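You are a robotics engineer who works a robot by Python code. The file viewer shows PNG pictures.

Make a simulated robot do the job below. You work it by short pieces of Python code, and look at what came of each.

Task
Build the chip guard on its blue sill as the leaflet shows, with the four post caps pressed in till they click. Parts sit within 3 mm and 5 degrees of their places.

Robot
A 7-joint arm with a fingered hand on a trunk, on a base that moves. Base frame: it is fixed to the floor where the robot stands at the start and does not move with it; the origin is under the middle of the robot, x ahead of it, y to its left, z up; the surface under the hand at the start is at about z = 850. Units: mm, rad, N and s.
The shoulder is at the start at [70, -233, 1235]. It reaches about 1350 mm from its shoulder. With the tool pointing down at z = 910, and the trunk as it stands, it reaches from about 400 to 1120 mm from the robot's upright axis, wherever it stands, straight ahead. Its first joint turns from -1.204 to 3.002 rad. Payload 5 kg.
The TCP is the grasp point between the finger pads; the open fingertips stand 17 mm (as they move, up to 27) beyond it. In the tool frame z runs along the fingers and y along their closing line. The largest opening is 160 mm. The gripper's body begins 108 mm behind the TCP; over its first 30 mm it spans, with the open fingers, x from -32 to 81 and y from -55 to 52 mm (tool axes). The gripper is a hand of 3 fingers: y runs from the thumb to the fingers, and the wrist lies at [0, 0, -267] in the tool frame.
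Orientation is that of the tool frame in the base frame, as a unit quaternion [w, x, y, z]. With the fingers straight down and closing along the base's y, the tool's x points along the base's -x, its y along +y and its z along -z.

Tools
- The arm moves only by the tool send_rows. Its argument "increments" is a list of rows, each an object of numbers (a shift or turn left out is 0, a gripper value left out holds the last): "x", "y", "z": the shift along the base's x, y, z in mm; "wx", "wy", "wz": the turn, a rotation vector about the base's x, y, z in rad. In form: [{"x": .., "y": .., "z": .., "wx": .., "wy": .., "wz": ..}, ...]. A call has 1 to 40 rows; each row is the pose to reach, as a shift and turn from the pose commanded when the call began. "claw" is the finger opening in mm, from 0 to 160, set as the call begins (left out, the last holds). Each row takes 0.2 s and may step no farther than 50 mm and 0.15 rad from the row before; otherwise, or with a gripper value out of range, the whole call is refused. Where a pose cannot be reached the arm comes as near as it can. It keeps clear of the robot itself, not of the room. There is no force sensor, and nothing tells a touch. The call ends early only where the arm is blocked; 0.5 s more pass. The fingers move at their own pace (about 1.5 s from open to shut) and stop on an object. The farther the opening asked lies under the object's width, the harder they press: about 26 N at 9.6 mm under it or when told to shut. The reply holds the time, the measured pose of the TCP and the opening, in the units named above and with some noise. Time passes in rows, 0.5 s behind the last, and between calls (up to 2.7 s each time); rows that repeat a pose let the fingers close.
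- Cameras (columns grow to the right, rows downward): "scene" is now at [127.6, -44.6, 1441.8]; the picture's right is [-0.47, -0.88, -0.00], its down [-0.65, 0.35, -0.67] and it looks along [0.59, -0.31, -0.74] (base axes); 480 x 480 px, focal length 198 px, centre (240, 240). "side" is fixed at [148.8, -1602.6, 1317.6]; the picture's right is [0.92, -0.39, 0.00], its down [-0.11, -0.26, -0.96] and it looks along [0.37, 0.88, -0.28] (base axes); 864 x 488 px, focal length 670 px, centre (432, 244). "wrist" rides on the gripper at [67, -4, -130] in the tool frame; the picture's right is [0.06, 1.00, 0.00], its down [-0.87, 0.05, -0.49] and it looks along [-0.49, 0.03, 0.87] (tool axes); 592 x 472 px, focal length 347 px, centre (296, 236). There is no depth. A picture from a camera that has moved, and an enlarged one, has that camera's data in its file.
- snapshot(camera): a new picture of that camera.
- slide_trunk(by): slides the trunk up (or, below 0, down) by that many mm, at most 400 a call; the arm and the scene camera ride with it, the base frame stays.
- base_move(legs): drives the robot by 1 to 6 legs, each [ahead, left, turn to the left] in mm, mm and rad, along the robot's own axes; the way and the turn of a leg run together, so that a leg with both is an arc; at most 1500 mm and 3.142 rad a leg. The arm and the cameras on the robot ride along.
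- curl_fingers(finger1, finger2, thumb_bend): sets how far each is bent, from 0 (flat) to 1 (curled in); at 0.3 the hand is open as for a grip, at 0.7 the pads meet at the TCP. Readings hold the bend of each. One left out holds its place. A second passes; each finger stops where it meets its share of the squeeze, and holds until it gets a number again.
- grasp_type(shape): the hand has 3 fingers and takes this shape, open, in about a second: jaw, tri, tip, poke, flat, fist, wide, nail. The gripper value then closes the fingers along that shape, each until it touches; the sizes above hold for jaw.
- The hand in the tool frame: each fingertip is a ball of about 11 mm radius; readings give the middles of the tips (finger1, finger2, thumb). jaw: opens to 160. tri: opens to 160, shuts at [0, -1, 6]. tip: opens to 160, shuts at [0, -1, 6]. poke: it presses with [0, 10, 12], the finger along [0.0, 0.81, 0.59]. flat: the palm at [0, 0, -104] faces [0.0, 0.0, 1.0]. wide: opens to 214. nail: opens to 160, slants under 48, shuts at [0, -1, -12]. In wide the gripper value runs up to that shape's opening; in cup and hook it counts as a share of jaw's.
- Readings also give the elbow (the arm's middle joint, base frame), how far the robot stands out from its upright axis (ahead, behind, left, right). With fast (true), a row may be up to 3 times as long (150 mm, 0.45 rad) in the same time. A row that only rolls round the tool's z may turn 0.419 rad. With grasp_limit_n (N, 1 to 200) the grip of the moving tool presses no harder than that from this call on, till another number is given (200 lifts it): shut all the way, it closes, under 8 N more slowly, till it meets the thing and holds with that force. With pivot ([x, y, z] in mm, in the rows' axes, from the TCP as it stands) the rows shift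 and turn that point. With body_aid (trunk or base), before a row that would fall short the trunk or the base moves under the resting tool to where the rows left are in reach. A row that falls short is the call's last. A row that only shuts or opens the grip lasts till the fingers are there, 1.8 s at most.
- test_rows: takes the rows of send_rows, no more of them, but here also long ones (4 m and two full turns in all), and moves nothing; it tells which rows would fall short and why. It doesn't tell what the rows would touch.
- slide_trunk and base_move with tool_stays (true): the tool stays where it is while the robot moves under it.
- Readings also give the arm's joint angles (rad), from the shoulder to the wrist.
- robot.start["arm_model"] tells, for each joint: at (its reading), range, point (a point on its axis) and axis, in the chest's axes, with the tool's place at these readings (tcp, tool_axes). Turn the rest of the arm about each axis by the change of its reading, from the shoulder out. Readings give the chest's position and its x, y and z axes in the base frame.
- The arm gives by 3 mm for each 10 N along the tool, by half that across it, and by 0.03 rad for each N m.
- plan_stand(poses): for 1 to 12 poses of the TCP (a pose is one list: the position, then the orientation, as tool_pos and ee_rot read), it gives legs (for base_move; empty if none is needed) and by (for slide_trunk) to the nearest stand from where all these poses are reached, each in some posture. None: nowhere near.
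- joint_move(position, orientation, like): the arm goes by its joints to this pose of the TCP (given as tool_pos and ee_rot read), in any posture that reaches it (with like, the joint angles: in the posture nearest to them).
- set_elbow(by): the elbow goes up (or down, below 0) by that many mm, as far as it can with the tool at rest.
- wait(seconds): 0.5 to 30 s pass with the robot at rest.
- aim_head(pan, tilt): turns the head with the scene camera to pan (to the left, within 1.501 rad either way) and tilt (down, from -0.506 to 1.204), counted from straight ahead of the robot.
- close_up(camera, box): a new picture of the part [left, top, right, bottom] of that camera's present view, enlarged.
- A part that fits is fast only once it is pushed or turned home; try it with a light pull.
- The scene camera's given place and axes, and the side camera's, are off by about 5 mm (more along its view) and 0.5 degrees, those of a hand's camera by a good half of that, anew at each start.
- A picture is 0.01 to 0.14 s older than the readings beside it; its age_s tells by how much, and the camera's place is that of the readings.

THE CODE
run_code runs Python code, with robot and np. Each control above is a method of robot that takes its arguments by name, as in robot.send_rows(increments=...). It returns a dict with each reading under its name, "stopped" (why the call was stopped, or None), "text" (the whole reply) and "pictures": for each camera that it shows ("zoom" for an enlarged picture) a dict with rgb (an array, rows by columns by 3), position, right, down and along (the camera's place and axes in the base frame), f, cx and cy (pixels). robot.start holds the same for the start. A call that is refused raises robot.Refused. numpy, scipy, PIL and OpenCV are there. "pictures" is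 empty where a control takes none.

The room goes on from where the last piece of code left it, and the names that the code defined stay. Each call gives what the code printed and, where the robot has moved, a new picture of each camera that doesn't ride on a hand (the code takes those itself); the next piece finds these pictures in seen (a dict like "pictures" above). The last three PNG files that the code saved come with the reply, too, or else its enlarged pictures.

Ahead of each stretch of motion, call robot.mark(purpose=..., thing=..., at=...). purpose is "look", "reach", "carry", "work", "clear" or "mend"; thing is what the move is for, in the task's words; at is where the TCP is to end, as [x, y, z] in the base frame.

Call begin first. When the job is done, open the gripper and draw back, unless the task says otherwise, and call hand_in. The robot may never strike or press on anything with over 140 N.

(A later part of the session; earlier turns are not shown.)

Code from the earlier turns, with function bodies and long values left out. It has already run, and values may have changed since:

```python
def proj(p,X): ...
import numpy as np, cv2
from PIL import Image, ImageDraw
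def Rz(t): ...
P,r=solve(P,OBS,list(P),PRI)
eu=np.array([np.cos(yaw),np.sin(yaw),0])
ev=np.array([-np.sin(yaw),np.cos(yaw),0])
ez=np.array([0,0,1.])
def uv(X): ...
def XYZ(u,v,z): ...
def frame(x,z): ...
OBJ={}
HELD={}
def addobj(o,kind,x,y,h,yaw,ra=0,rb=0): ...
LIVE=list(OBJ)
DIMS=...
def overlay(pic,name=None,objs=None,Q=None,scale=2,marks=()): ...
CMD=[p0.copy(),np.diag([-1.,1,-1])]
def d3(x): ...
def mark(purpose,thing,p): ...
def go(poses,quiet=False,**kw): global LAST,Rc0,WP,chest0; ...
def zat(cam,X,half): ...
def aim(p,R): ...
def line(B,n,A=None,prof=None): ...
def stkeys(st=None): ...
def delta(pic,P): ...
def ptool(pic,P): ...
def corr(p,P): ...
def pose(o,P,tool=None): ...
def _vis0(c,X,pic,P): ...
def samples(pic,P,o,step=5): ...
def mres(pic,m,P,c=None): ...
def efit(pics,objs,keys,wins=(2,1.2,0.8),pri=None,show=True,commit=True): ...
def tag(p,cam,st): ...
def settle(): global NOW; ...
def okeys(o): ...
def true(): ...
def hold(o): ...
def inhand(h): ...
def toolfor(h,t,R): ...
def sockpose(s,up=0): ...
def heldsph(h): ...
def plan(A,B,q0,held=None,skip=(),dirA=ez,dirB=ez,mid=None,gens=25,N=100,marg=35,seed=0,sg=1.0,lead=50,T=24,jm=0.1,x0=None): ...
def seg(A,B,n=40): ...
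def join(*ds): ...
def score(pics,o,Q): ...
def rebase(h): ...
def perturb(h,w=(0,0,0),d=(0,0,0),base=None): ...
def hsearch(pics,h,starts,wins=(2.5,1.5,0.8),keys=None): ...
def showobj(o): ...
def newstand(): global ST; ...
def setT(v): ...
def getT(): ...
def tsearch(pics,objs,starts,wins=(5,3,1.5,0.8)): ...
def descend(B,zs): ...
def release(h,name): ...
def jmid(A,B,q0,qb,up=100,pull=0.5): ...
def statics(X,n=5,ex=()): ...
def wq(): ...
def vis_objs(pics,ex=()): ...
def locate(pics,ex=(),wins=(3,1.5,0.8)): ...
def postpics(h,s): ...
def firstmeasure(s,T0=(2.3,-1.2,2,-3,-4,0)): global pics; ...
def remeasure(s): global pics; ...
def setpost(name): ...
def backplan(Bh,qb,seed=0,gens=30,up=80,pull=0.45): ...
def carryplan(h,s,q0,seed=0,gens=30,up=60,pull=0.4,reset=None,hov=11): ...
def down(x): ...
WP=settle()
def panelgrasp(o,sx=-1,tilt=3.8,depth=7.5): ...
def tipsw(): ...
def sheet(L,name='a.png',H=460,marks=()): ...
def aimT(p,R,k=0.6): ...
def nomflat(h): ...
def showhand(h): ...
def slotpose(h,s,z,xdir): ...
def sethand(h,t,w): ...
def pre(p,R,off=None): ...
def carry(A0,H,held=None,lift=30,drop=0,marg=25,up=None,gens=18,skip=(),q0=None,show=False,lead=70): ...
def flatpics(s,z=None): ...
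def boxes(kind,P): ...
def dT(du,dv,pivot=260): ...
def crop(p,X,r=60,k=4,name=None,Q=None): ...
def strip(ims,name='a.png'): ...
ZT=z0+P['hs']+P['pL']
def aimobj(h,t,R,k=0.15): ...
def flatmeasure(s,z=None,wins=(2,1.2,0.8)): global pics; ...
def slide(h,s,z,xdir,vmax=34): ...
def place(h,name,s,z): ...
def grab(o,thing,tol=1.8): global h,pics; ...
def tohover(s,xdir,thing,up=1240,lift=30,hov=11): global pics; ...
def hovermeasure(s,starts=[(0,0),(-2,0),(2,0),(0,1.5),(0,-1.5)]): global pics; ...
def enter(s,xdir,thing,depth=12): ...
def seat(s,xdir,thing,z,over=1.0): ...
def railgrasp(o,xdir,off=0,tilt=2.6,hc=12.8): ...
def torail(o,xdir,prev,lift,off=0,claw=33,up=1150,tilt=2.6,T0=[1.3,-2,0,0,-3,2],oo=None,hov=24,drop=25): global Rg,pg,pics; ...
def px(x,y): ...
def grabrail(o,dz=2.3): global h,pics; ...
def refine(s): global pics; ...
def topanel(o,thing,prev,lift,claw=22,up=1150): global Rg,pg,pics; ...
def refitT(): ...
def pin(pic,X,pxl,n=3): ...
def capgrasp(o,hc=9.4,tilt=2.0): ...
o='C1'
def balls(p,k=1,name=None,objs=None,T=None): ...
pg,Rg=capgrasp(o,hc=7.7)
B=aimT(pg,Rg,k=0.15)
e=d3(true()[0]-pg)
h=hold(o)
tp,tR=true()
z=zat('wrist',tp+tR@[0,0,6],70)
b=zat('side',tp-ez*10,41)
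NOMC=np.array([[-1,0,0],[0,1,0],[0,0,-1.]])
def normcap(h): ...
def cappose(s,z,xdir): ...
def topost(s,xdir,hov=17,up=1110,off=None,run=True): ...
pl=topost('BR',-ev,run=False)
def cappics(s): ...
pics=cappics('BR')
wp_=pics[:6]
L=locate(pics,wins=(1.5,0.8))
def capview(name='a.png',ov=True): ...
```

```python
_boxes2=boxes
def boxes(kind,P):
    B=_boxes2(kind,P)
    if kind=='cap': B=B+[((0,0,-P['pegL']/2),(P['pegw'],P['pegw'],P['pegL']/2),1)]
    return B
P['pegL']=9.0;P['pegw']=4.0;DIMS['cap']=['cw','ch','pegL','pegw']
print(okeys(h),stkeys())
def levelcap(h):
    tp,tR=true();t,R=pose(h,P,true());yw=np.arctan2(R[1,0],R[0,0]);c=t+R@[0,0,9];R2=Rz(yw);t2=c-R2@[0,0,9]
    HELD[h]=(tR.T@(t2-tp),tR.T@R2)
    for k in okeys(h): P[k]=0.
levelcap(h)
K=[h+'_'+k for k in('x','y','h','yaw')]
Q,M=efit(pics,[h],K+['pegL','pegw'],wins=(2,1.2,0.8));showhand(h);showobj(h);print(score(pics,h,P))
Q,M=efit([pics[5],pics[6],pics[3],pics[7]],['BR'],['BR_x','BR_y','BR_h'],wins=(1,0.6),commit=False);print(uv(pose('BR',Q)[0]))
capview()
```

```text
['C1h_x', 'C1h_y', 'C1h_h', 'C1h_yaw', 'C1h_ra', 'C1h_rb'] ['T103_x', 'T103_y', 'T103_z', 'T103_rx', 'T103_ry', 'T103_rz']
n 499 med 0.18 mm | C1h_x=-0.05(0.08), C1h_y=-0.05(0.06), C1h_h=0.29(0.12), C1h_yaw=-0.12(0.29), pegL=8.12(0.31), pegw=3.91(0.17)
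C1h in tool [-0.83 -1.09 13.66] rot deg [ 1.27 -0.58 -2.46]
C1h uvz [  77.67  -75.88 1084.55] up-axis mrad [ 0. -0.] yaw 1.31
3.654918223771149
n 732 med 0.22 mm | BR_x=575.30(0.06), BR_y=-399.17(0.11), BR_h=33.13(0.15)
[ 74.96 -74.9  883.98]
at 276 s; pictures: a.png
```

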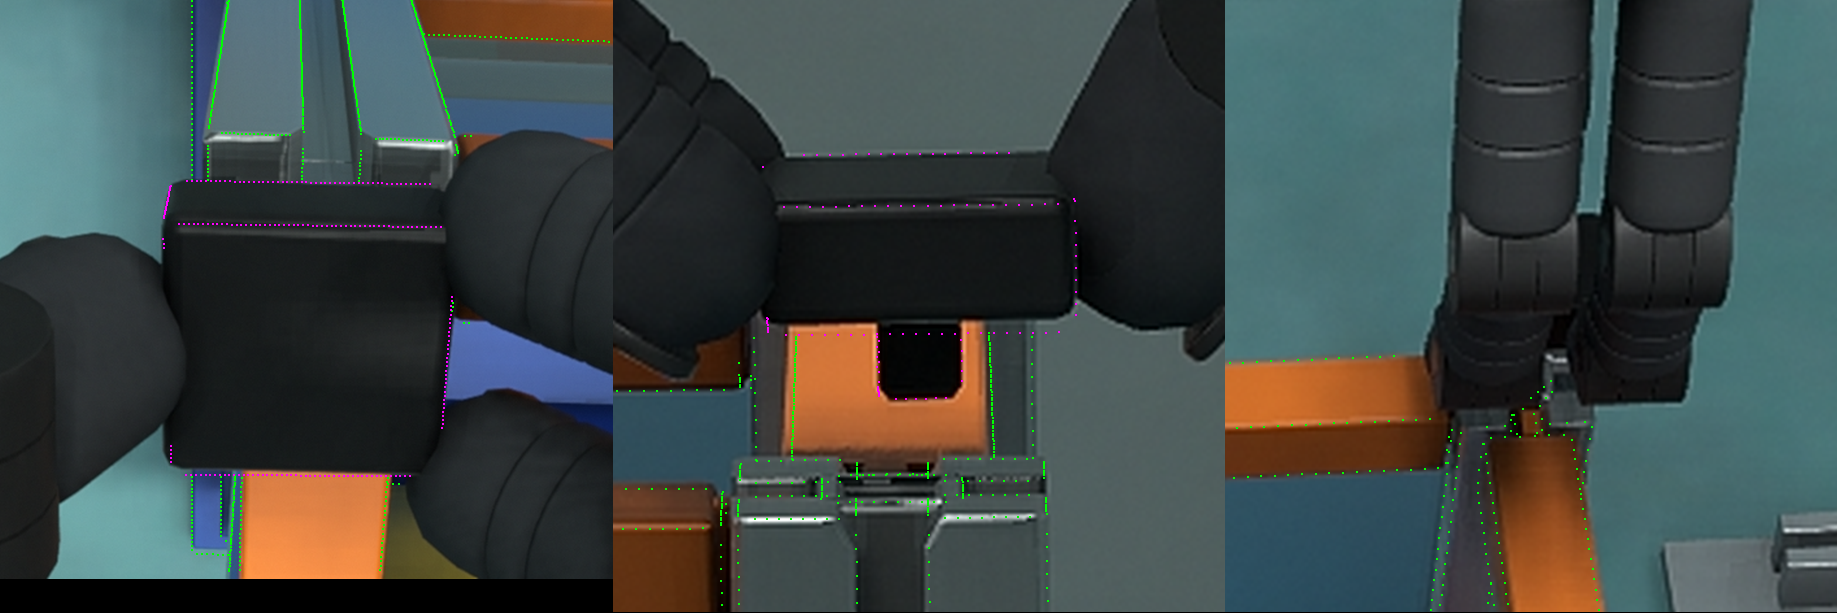

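```python
t,R=inhand(h);P['ch']=11.3;P['pegL']=8.95;HELD[h]=(t-np.array([0,0,0.83]),R)
for k in okeys(h): P[k]=0.
for c_ in('C2','C3','C4'): P[c_+'_h']=13.43
showobj(h)
def capmeasure(s,level=False,show=True):
    global pics
    pics=cappics(s);L=locate(pics,wins=(2.5,1.5,0.8))
    K=[h+'_'+k for k in('x','y','h','yaw')]
    efit(pics,[h],K,wins=(2,1.2,0.8),show=False);showhand(h);showobj(h);print('score',round(score(pics,h,P),2))
    if show: capview();capview('b.png',False)
t,R=cappose('BR',ZT+5,-ev);B=aimobj(h,t-0.1*eu,R,k=0.3);mark('carry','post cap',B[0]);go(descend(B,[0.08,0.25,0.45,0.65,0.85,1.0]))
capmeasure('BR')
```

```text
C1h uvz [  77.69  -75.87 1085.38] up-axis mrad [ 0. -0.] yaw 1.31
t 277.7 | tcp uvz [  69.86  -73.65 1084.78] now-cmd [-3.23  1.17 -0.19] mrad [0.5  1.54 2.47] | grip 25.8 [[14.7, 23.0, 6.1], [-15.5, 22.3, 6.1], [0.4, -24.2, 4.7]] | q [ 1.87  0.93 -2.2   1.88 -1.17  0.07 -0.28] elbow [-105. -419. 1620.]
T [ 2.48 -2.12  0.4  -4.83  2.11  2.07] ['S', 'tB', 'mR', 'tL', 'tR', 'BR', 'BL', 'FR', 'pR', 'gR', 'C2', 'C3', 'C4', 'Y'] scores [2.18 4.52 2.15 3.85 4.75 1.39 2.01 1.82 1.63 2.69 2.25 1.85 1.42 1.91]
C1h in tool [-0.18 -1.21 12.48] rot deg [ 1.26 -0.59 -1.64]
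C1h uvz [  73.83  -74.79 1072.68] up-axis mrad [ 1.03 -0.51] yaw -0.6
score 3.38
at 278 s; pictures: scene, side, a.png, b.png
```

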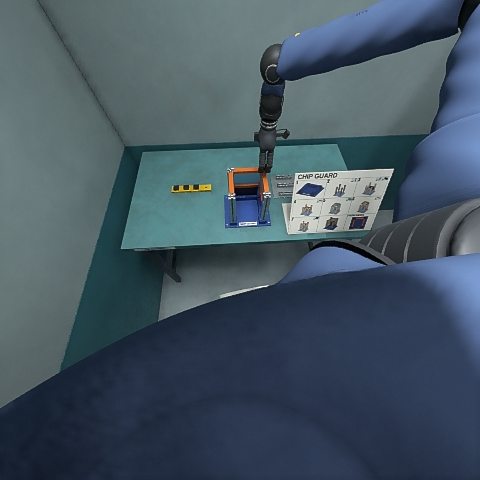

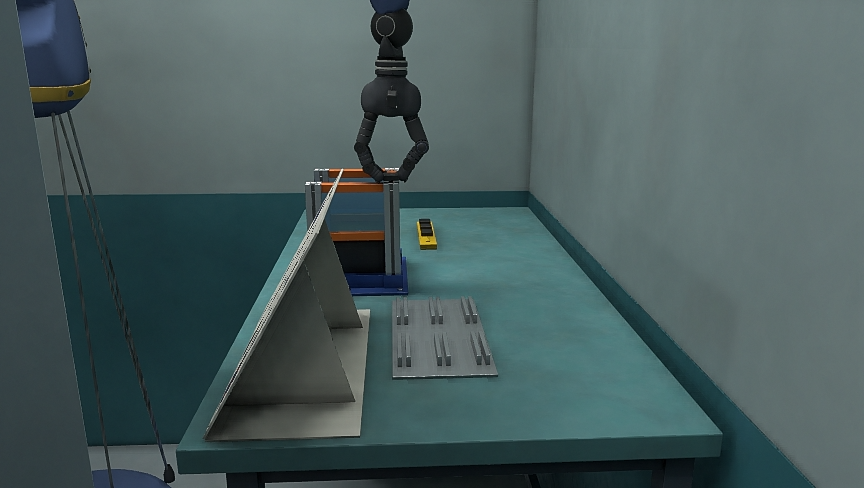

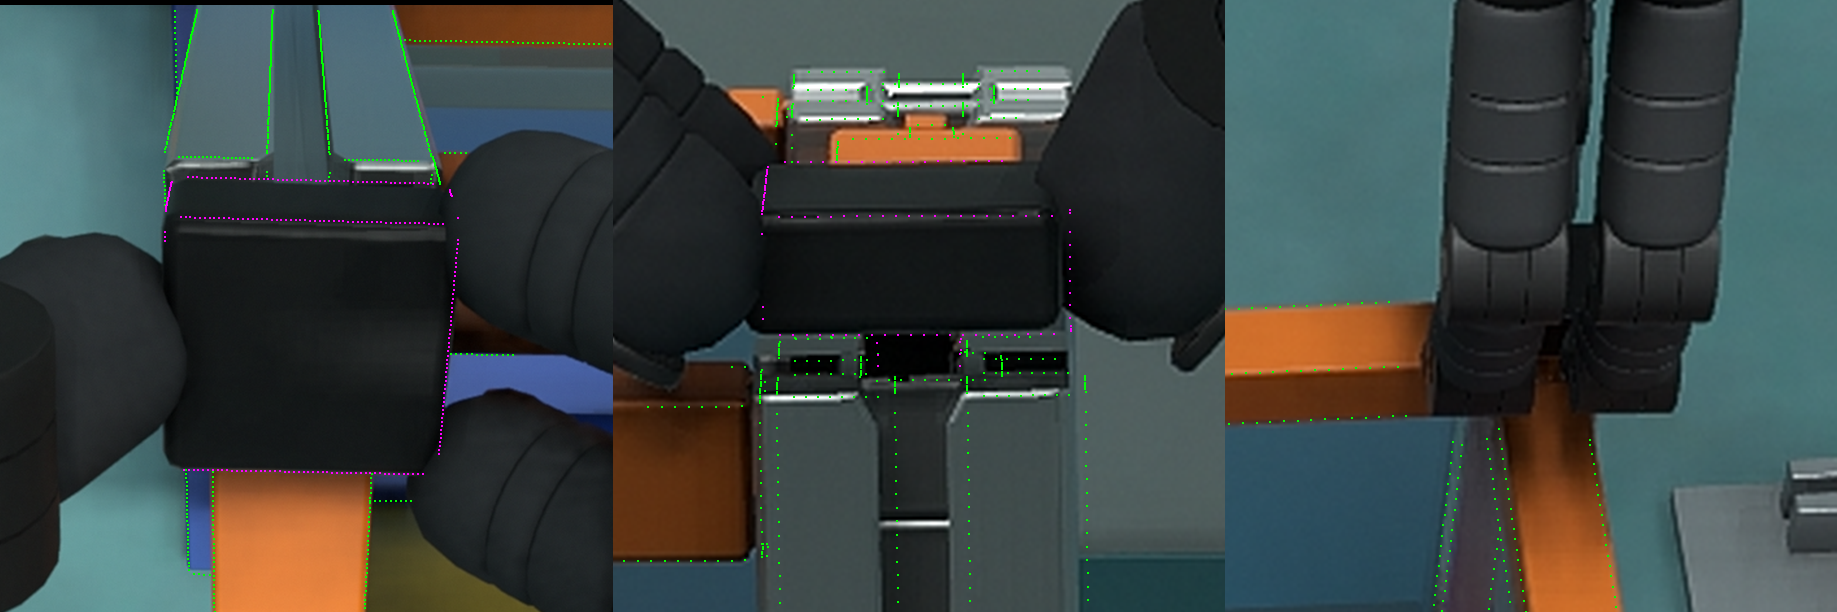

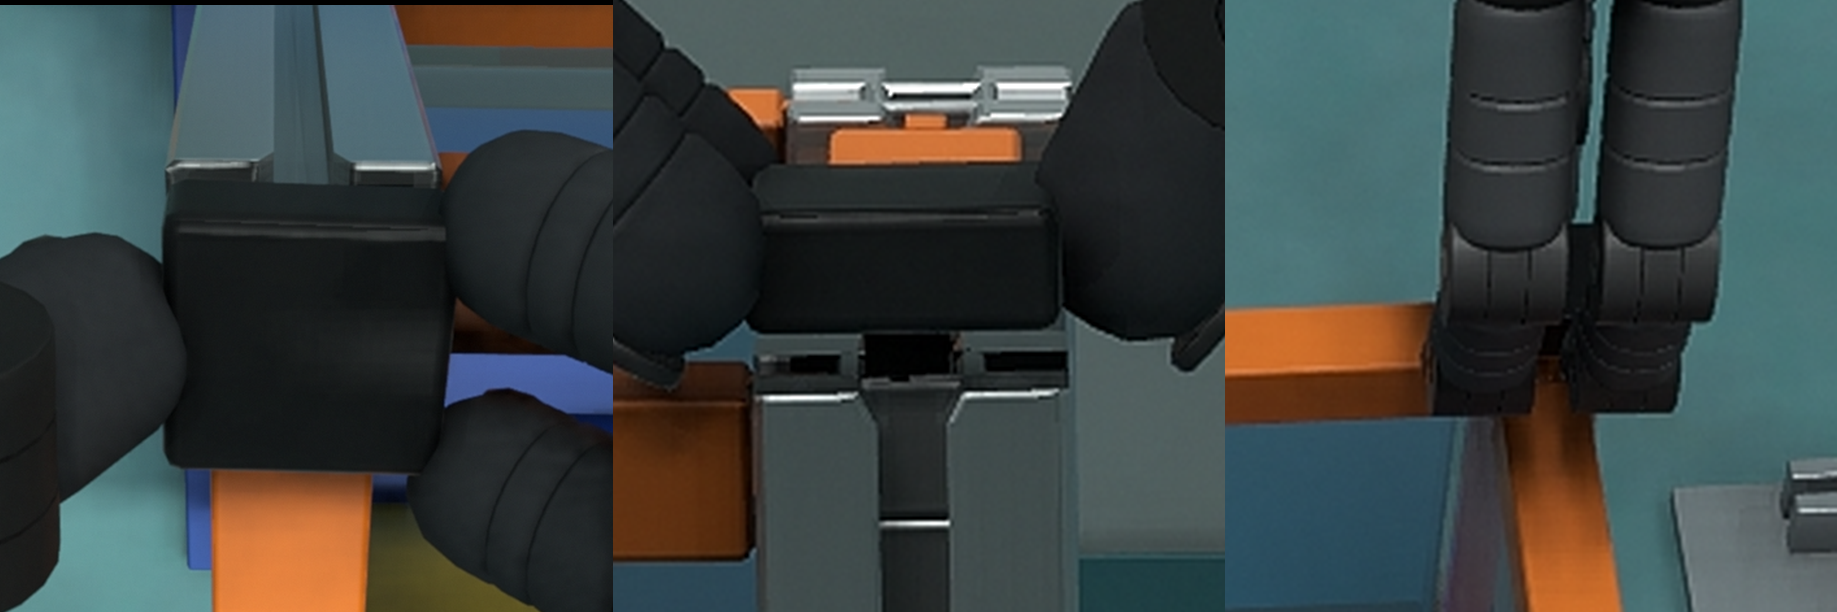

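```python
B=(CMD[0]+eu*2.0-ez*10,CMD[1]);mark('work','post cap',B[0]);go(descend(B,[0.2,0.45,0.7,0.88,1.0]))
def gapview(s,name='a.png',prev=None):
    c=pose(s,P)[0].copy();c[2]=ZT;ims=[]
    for cam,half,r,k in[('wrist',75,236,1.3),('side',41,90,3.4),('scene',40,90,3.4)]:
        p=zat(cam,c+ez*6,half);im=Image.fromarray(p['rgb']).resize((int(p['rgb'].shape[1]*k),int(p['rgb'].shape[0]*k)),Image.LANCZOS)
        x,y=proj(corr(p,P),c+ez*4)*k;ims.append(im.crop((int(x-r*k),int(y-r*k),int(x+r*k),int(y+r*k))))
    strip(ims,name)
gapview('BR')
```

```text
t 278.9 | tcp uvz [  72.6   -74.83 1081.37] now-cmd [-2.48 -0.01  6.4 ] mrad [-0.09  7.16  2.42] | grip 26.6 [[14.9, 21.3, 5.9], [-15.5, 22.3, 6.1], [0.4, -24.2, 4.7]] | q [ 1.86  0.92 -2.19  1.86 -1.16  0.08 -0.29] elbow [-101. -417. 1616.]
at 279 s; pictures: scene, side, a.png
```

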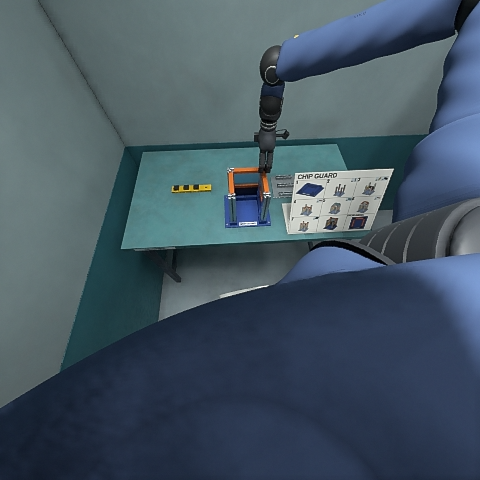

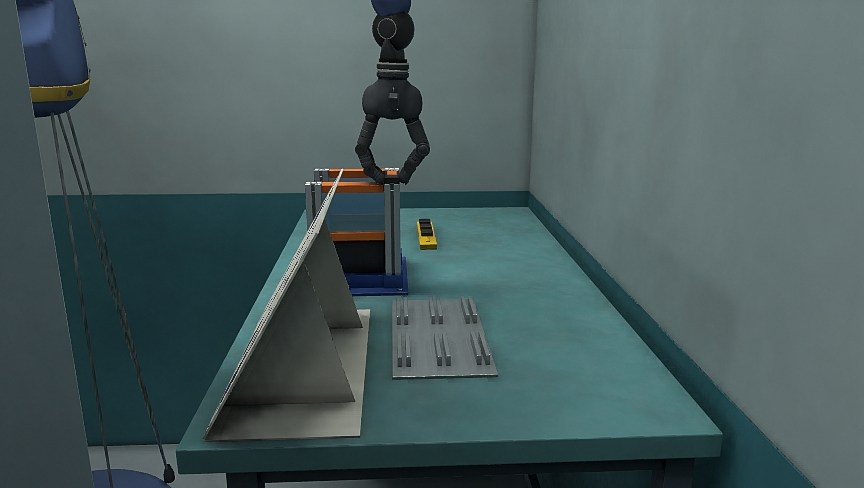

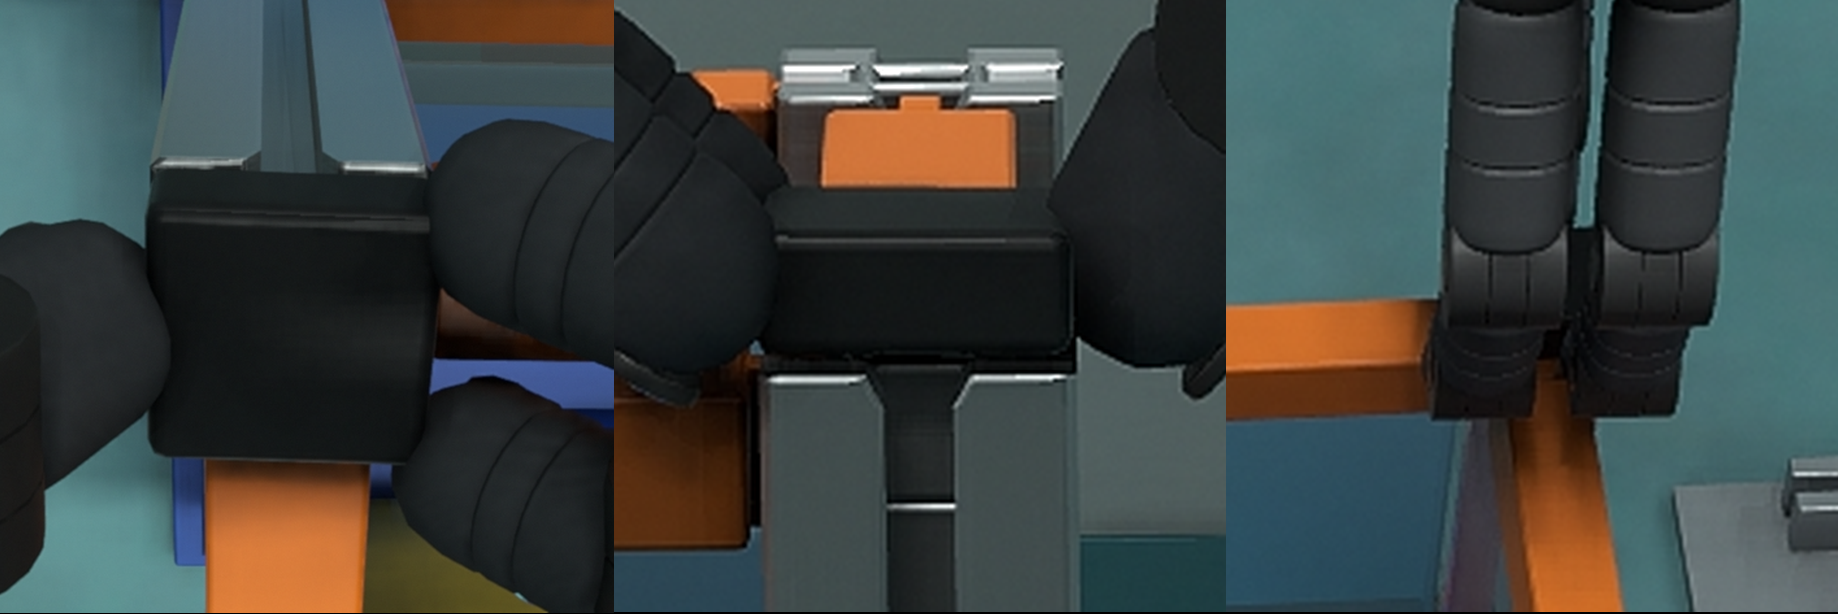

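```python
B=(CMD[0]-ez*5,CMD[1]);mark('work','post cap',B[0]);go(descend(B,[0.4,0.8,1.0]))
gapview('BR')
```

```text
t 279.7 | tcp uvz [  73.24  -73.7  1080.98] now-cmd [-1.85  1.12 11.  ] mrad [-1.72 10.15  3.7 ] | grip 26.7 [[15.1, 20.9, 3.1], [-15.3, 20.9, 6.9], [0.6, -24.7, 4.3]] | q [ 1.86  0.92 -2.19  1.85 -1.16  0.08 -0.29] elbow [ -99. -414. 1619.]
at 280 s; pictures: scene, side, a.png
```

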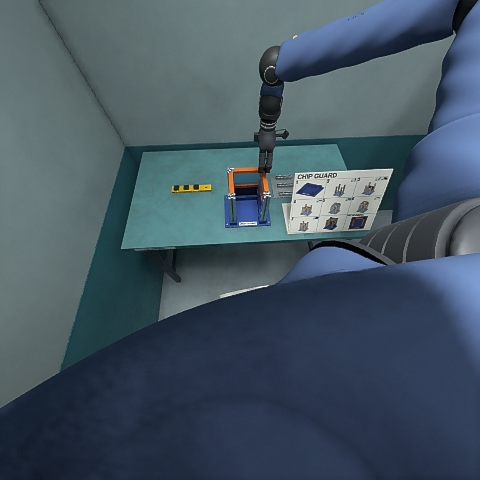

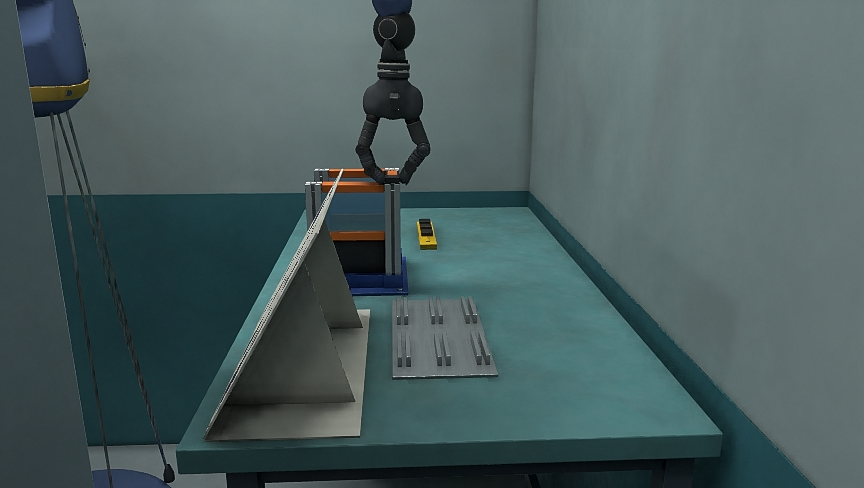

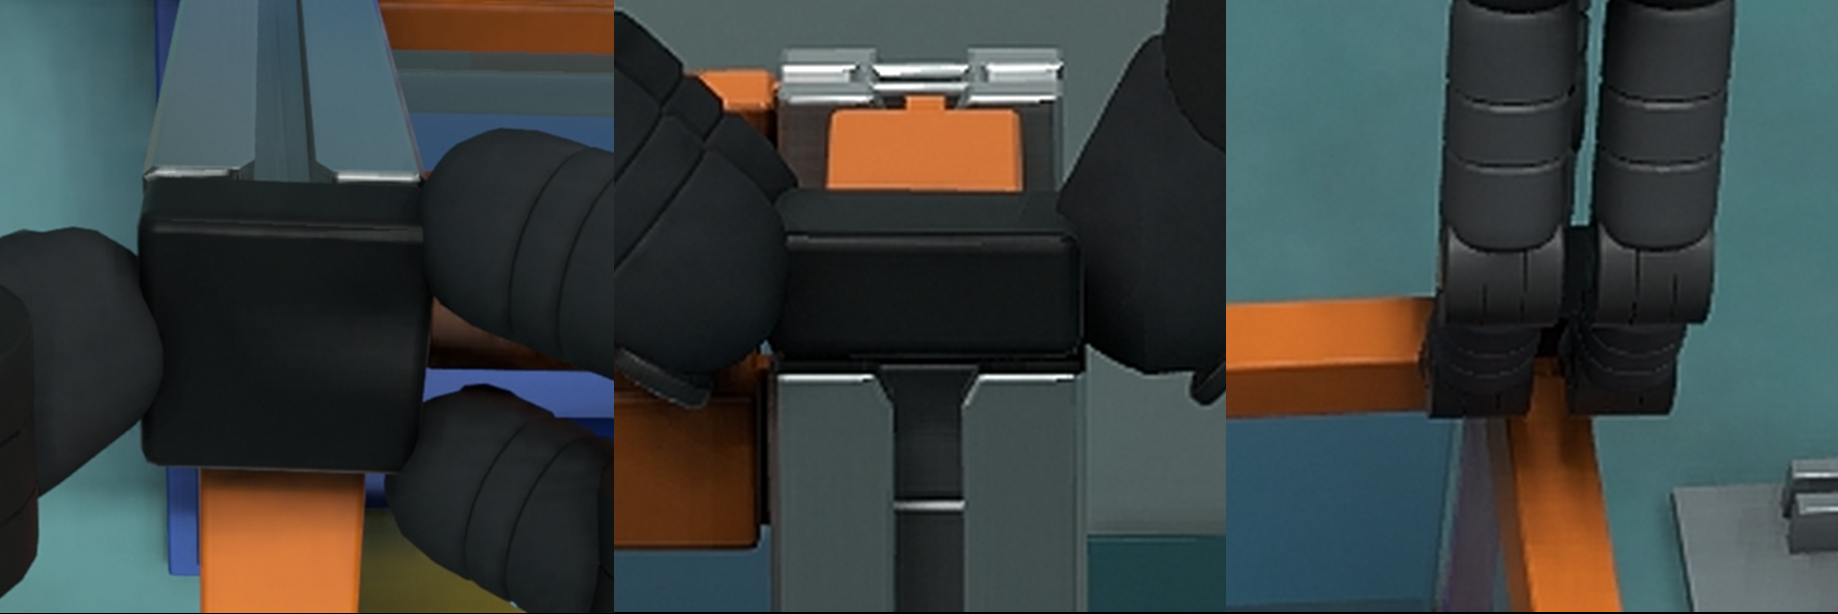

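```python
zc=CMD[0][2]
mark('clear','post cap',CMD[0]+ez*33)
go([(CMD[0]+ez*6-eu*0.5,CMD[1]),(CMD[0]+ez*10.5-eu*1.0,CMD[1])],quiet=True)
A0=tuple(CMD)
go([A0,(A0[0]+ez*8,A0[1]),(A0[0]+ez*18-eu*0.5,A0[1]),(A0[0]+ez*23-eu*1.0,A0[1])],claw=37,quiet=True)
X=pose('BR',P)[0];addobj('cBR','cap',X[0],X[1],ZT+2.3-P['z0'],P['S_yaw']);LIVE[LIVE.index(h)]='cBR'
mark('reach','post cap',CMD[0]-ez*3)
go([(CMD[0]-ez*1,CMD[1]),(CMD[0]-ez*2,CMD[1])],claw=0)
gapview('BR')
```

```text
t 284.8 | tcp uvz [  69.55  -73.9  1101.69] now-cmd [-3.53  0.92  0.22] mrad [2.24 0.83 1.47] | grip 0.0 [[14.3, 5.4, 4.6], [-15.6, 4.8, 4.9], [-0.8, -4.3, 3.7]] | q [ 1.9   0.93 -2.2   1.89 -1.19  0.09 -0.27] elbow [-109. -422. 1628.]
at 285 s; pictures: scene, side, a.png
```

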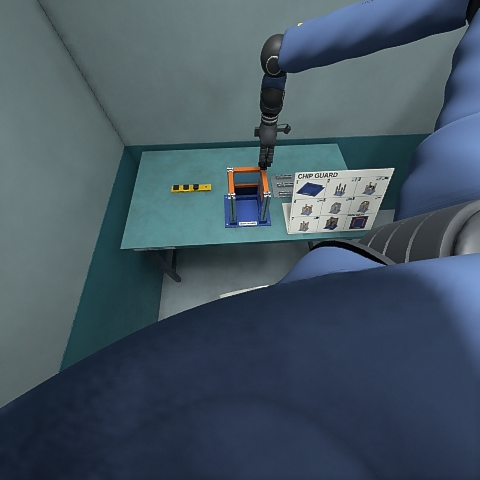

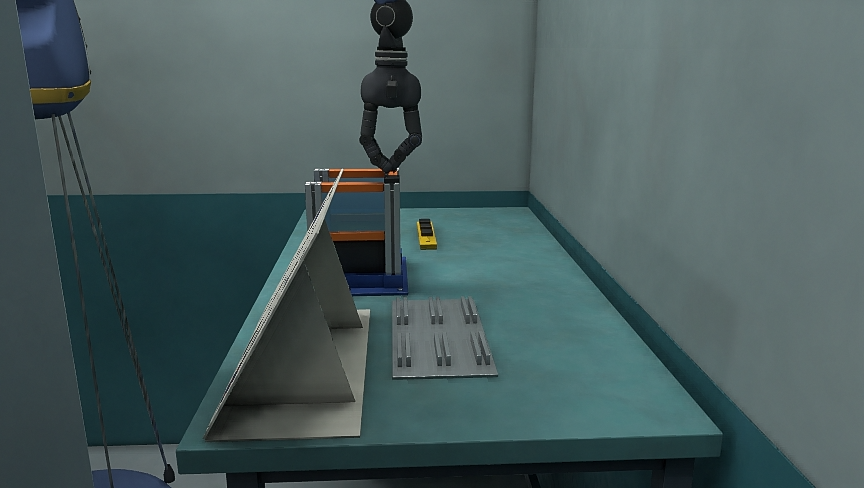

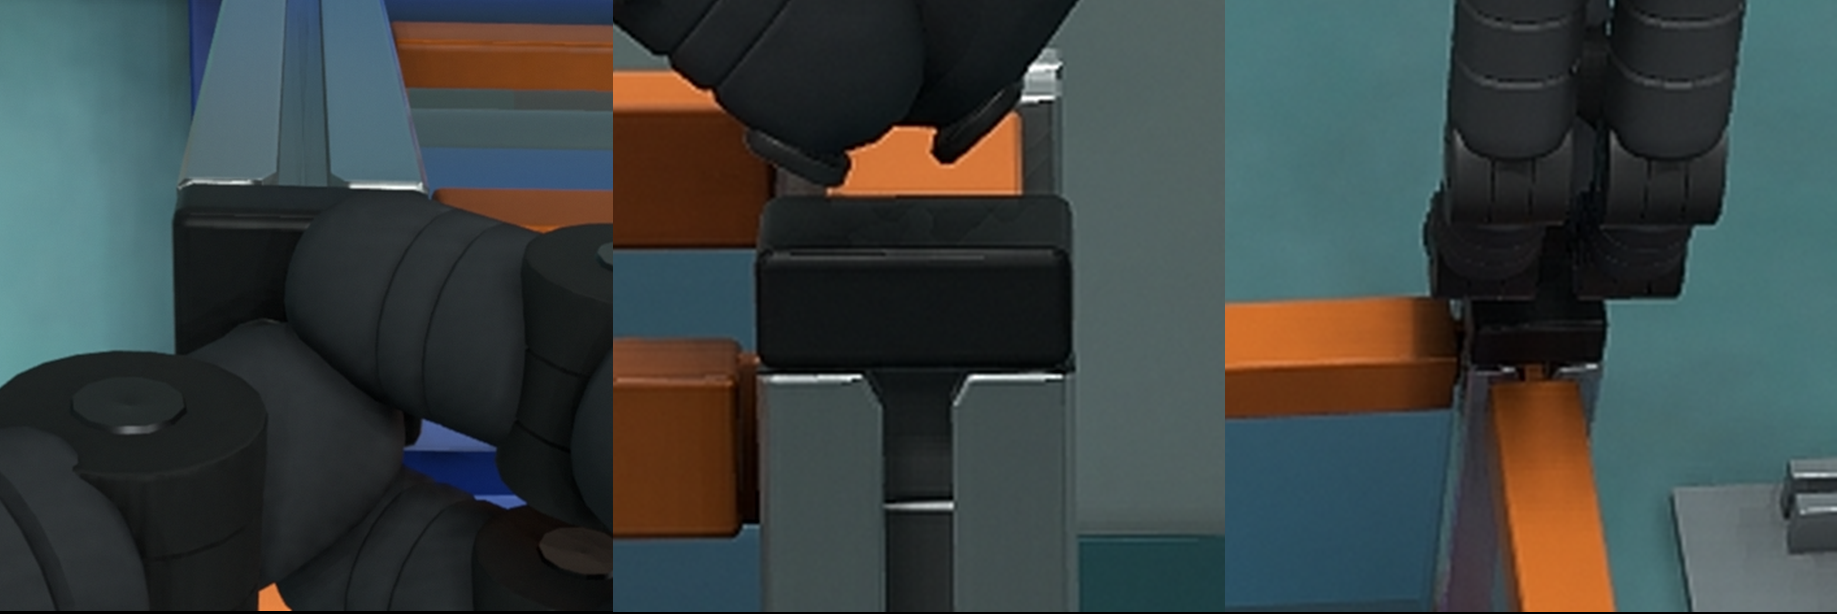

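```python
P['cBR_h']=ZT+0.6-P['z0']
B=(CMD[0]+eu*2.3-ez*21,CMD[1]);mark('work','post cap',CMD[0]+eu*2.3-ez*7);go(descend(B,[0.12,0.3,0.5,0.7,0.88,1.0]))
gapview('BR')
```

```text
t 286.3 | tcp uvz [  72.56  -73.17 1094.92] now-cmd [-2.83  1.65 14.45] mrad [ 4.47 -5.24  5.6 ] | grip 0.0 [[14.3, 5.4, 4.6], [-15.8, 4.2, 4.1], [0.3, -3.2, 2.3]] | q [ 1.88  0.93 -2.19  1.87 -1.17  0.09 -0.29] elbow [-104. -420. 1623.]
at 286 s; pictures: scene, side, a.png
```

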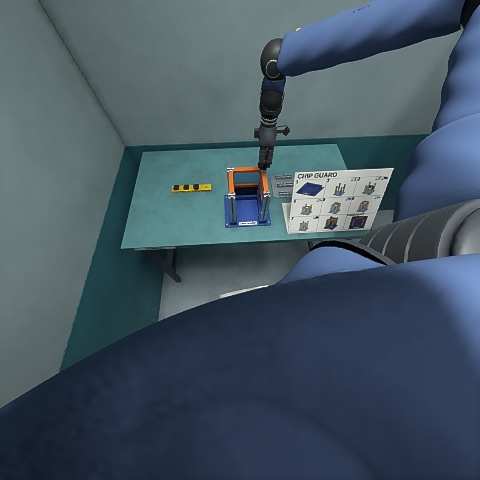

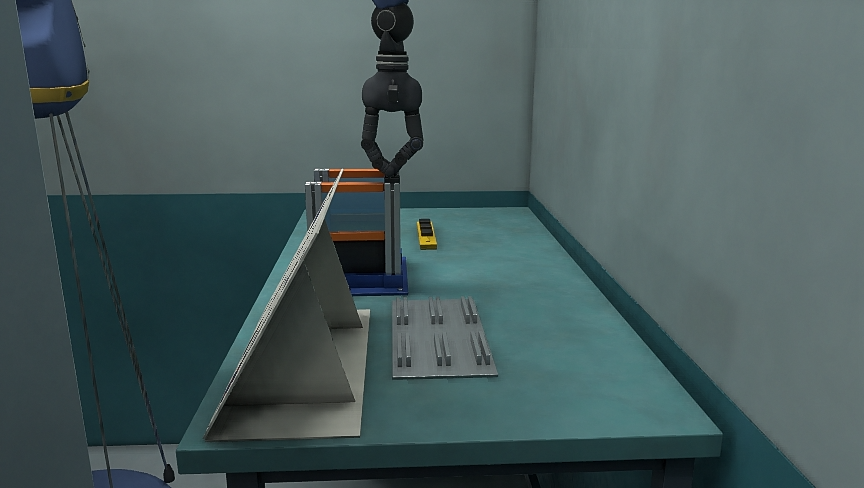

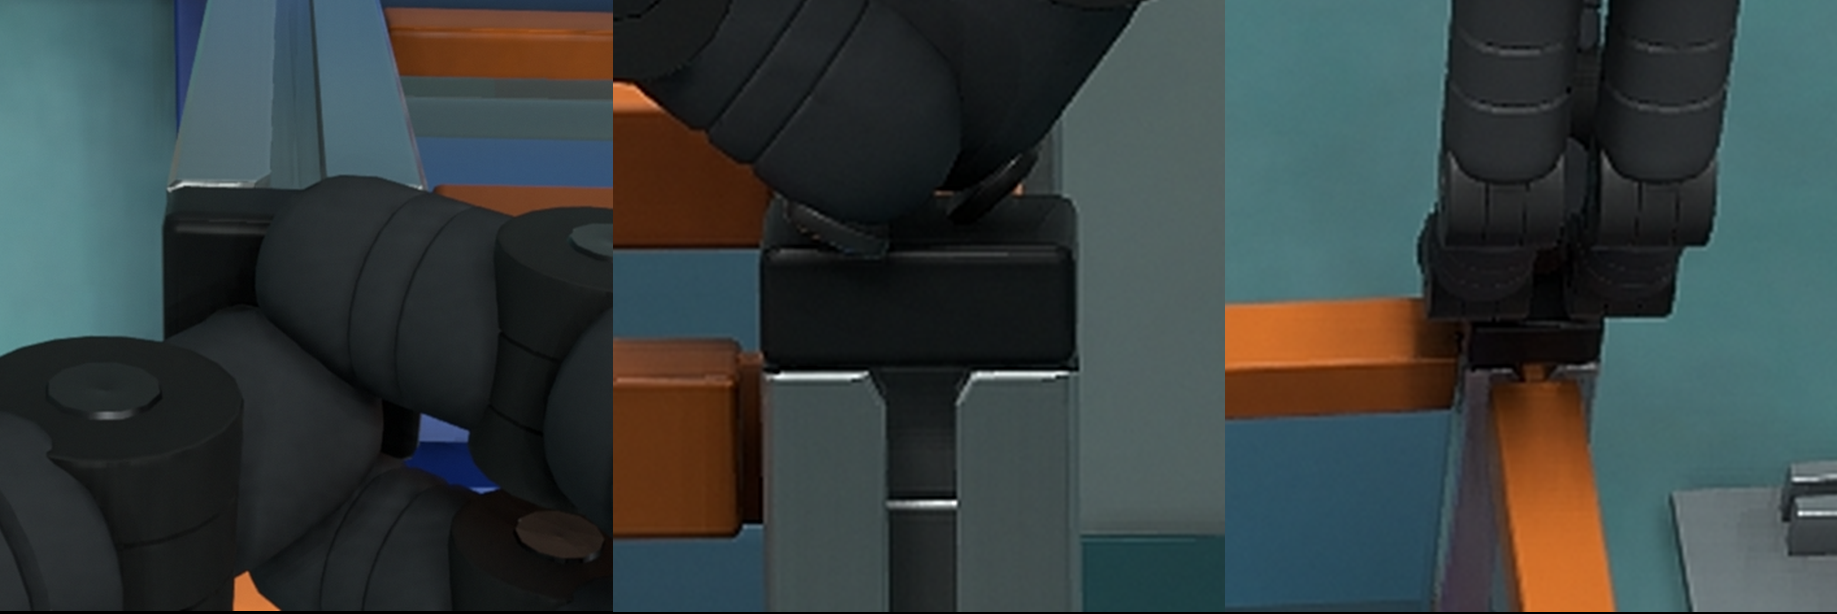

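```python
A0=tuple(CMD);mark('work','post cap',A0[0]+ez*6)
go([(A0[0]+ez*z,A0[1]) for z in(7,14,18)],quiet=True)
G=A0[0]-eu*0.6+ez*2.9
go([(np.r_[G[:2],A0[0][2]+z],A0[1]) for z in(18.5,17,11,5.5,2.9)],claw=38,quiet=True)
go([tuple(CMD)],claw=0,grasp_limit_n=8)
gapview('BR','a.png')
G=tuple(CMD);go([(G[0]+ez*z,G[1]) for z in(1.8,3.5)])
gapview('BR','b.png')
```

```text
t 290.7 | tcp uvz [  70.93  -72.97 1082.48] now-cmd [-3.86  1.85 -0.89] mrad [ 0.4   2.58 -0.1 ] | grip 24.8 [[15.5, 22.6, 5.9], [-15.2, 24.2, 7.4], [-0.1, -24.1, 5.3]] | q [ 1.88  0.92 -2.2   1.88 -1.16  0.08 -0.28] elbow [-102. -416. 1620.]
t 291.4 | tcp uvz [  73.02  -71.98 1086.68] now-cmd [-1.77  2.84 -0.19] mrad [3.34 3.67 1.35] | grip 25.0 [[15.5, 22.6, 5.9], [-15.2, 24.2, 7.4], [-0.1, -24.1, 5.3]] | q [ 1.88  0.92 -2.2   1.88 -1.17  0.08 -0.28] elbow [-105. -417. 1621.]
at 291 s; pictures: scene, side, a.png, b.png
```

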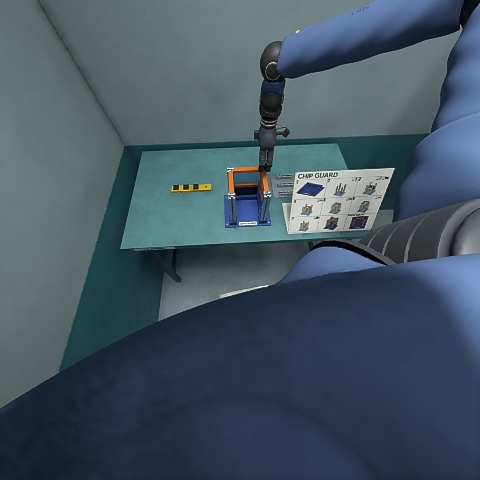

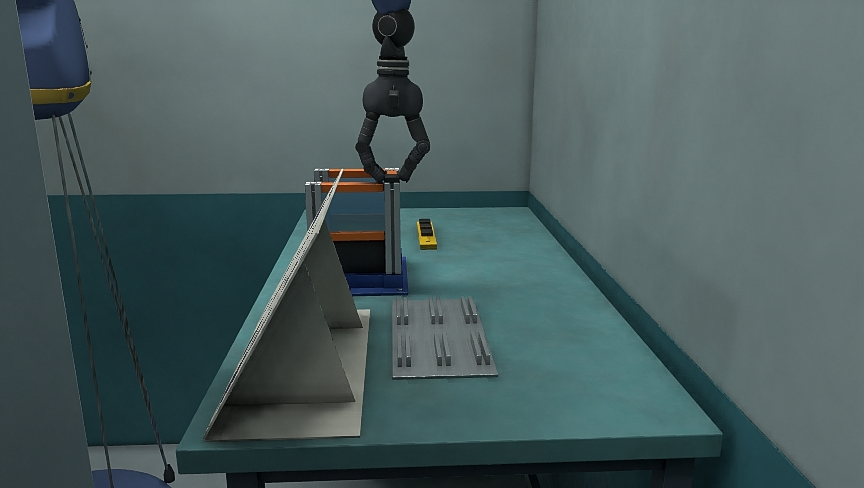

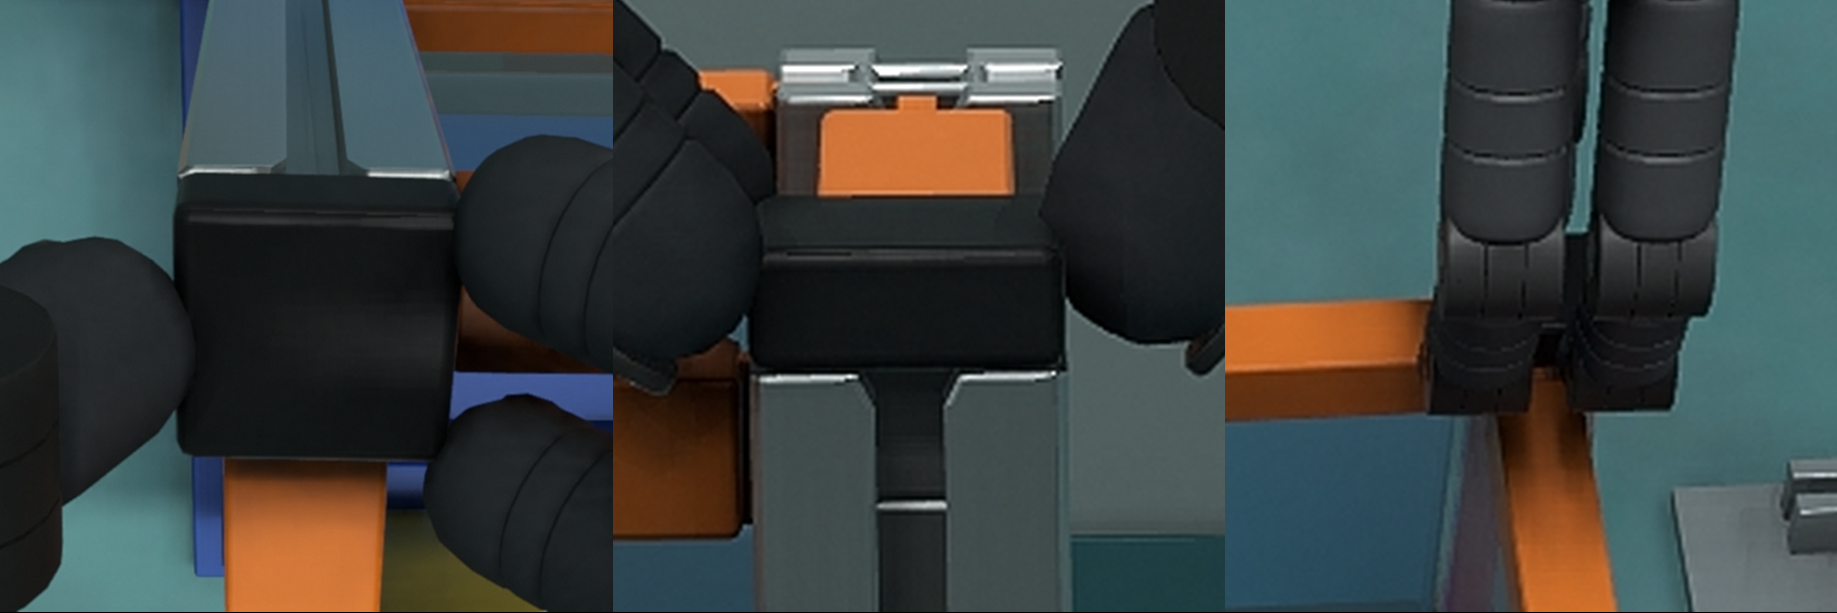

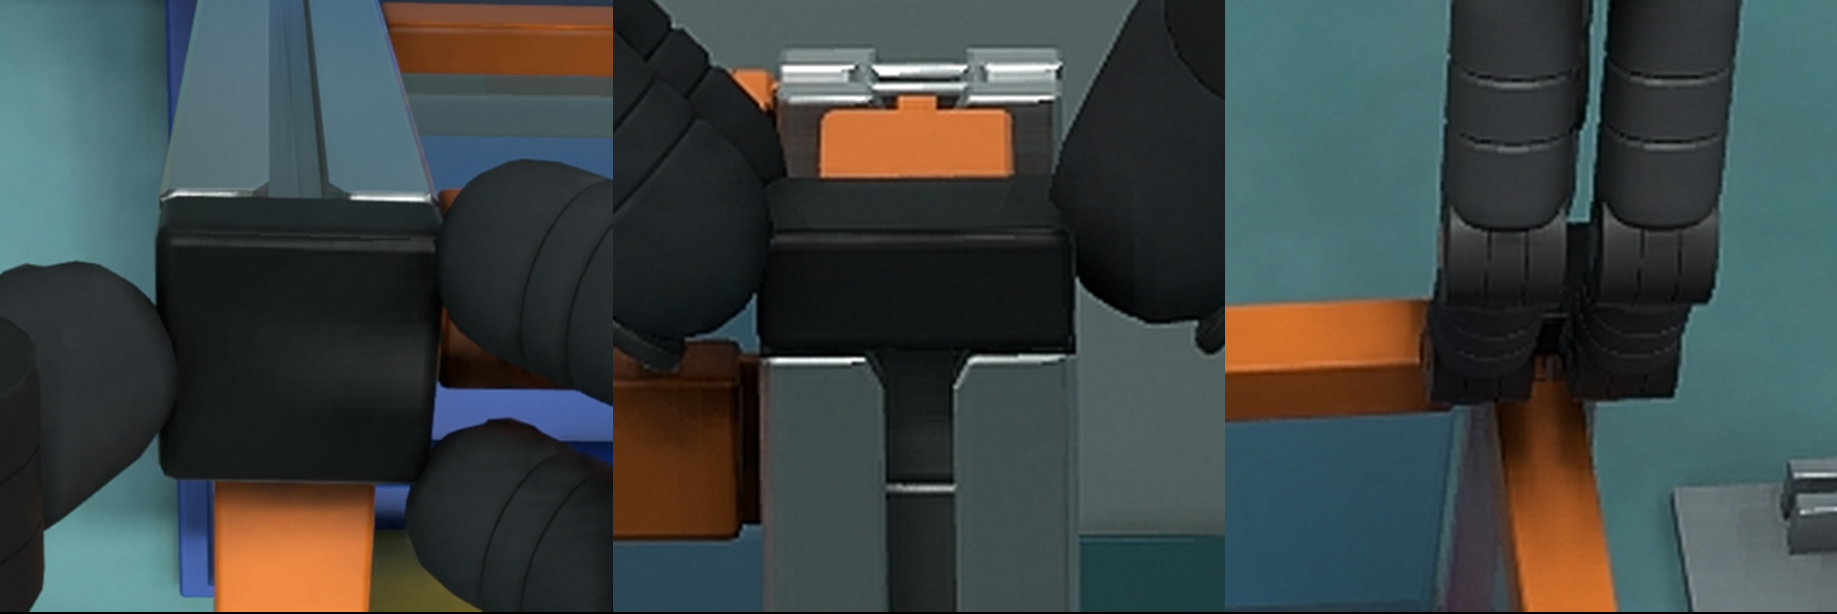

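```python
mark('work','post cap',G[0]);go([(G[0]+ez*z,G[1]) for z in(1.2,-0.7)],quiet=True)
def tocap(o_,lift=22,up=1110):
    global o,pg,Rg,pics
    o=o_;pg,Rg=capgrasp(o,hc=7.7);Bh=pre(pg+ez*23,Rg,off=-1.3*eu+0.2*ev-0.5*ez)
    pl=carry(tuple(CMD),Bh,None,lift=lift,drop=15,up=up,marg=26,lead=50)
    mark('clear','post cap',CMD[0]);go([tuple(CMD)],claw=42,quiet=True,grasp_limit_n=200)
    mark('reach','post cap',pg);go(pl)
    pics=wq();setT([1.0,-1.3,-0.3,2,-3,0.7]);L=vis_objs(pics)
    tsearch(pics,[x for x in L if OBJ[x] in('cap','holder')],[np.zeros(3),eu*2,-eu*2,ev*2,-ev*2]);locate(pics,wins=(1.5,0.8))
    print('err',d3(true()[0]-pg))
tocap('C2')
tp,tR=true();a=zat('wrist',pose(o,P)[0]+ez*6,70);b=zat('side',XYZ(0,0,1000),90)
sheet([pics[0],a,b],H=440)
```

```text
rows 14 ikerr 0.0 jmargin [1.05 0.64 0.37 0.63 0.26 1.78 2.72] arm clr 219 hand 6 body 436 held  qend [ 1.52  0.24 -2.15  1.14 -1.01  0.23 -0.28]
t 297.0 | tcp uvz [159.3  272.69 900.23] now-cmd [-1.68  0.46  0.07] mrad [ 5.01 -0.62 -3.04] | grip 40.9 [[15.2, 31.7, 4.9], [-14.1, 31.9, 6.7], [-0.2, -32.6, 4.2]] | q [ 1.51  0.25 -2.15  1.14 -1.01  0.21 -0.28] elbow [ -25.  -45. 1481.]
T scores [4.46 4.45 4.46 4.46 4.45] [ 1.54 -1.52  0.02 -0.21 -2.99 -0.61]
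T [ 1.54 -1.52  0.01 -0.23 -2.95 -0.6 ] ['C2', 'C3', 'C4', 'Y'] scores [3.85 4.27 4.5  5.21]
err [ 1.59 -0.66 23.59]
at 297 s; pictures: scene, side, a.png
```

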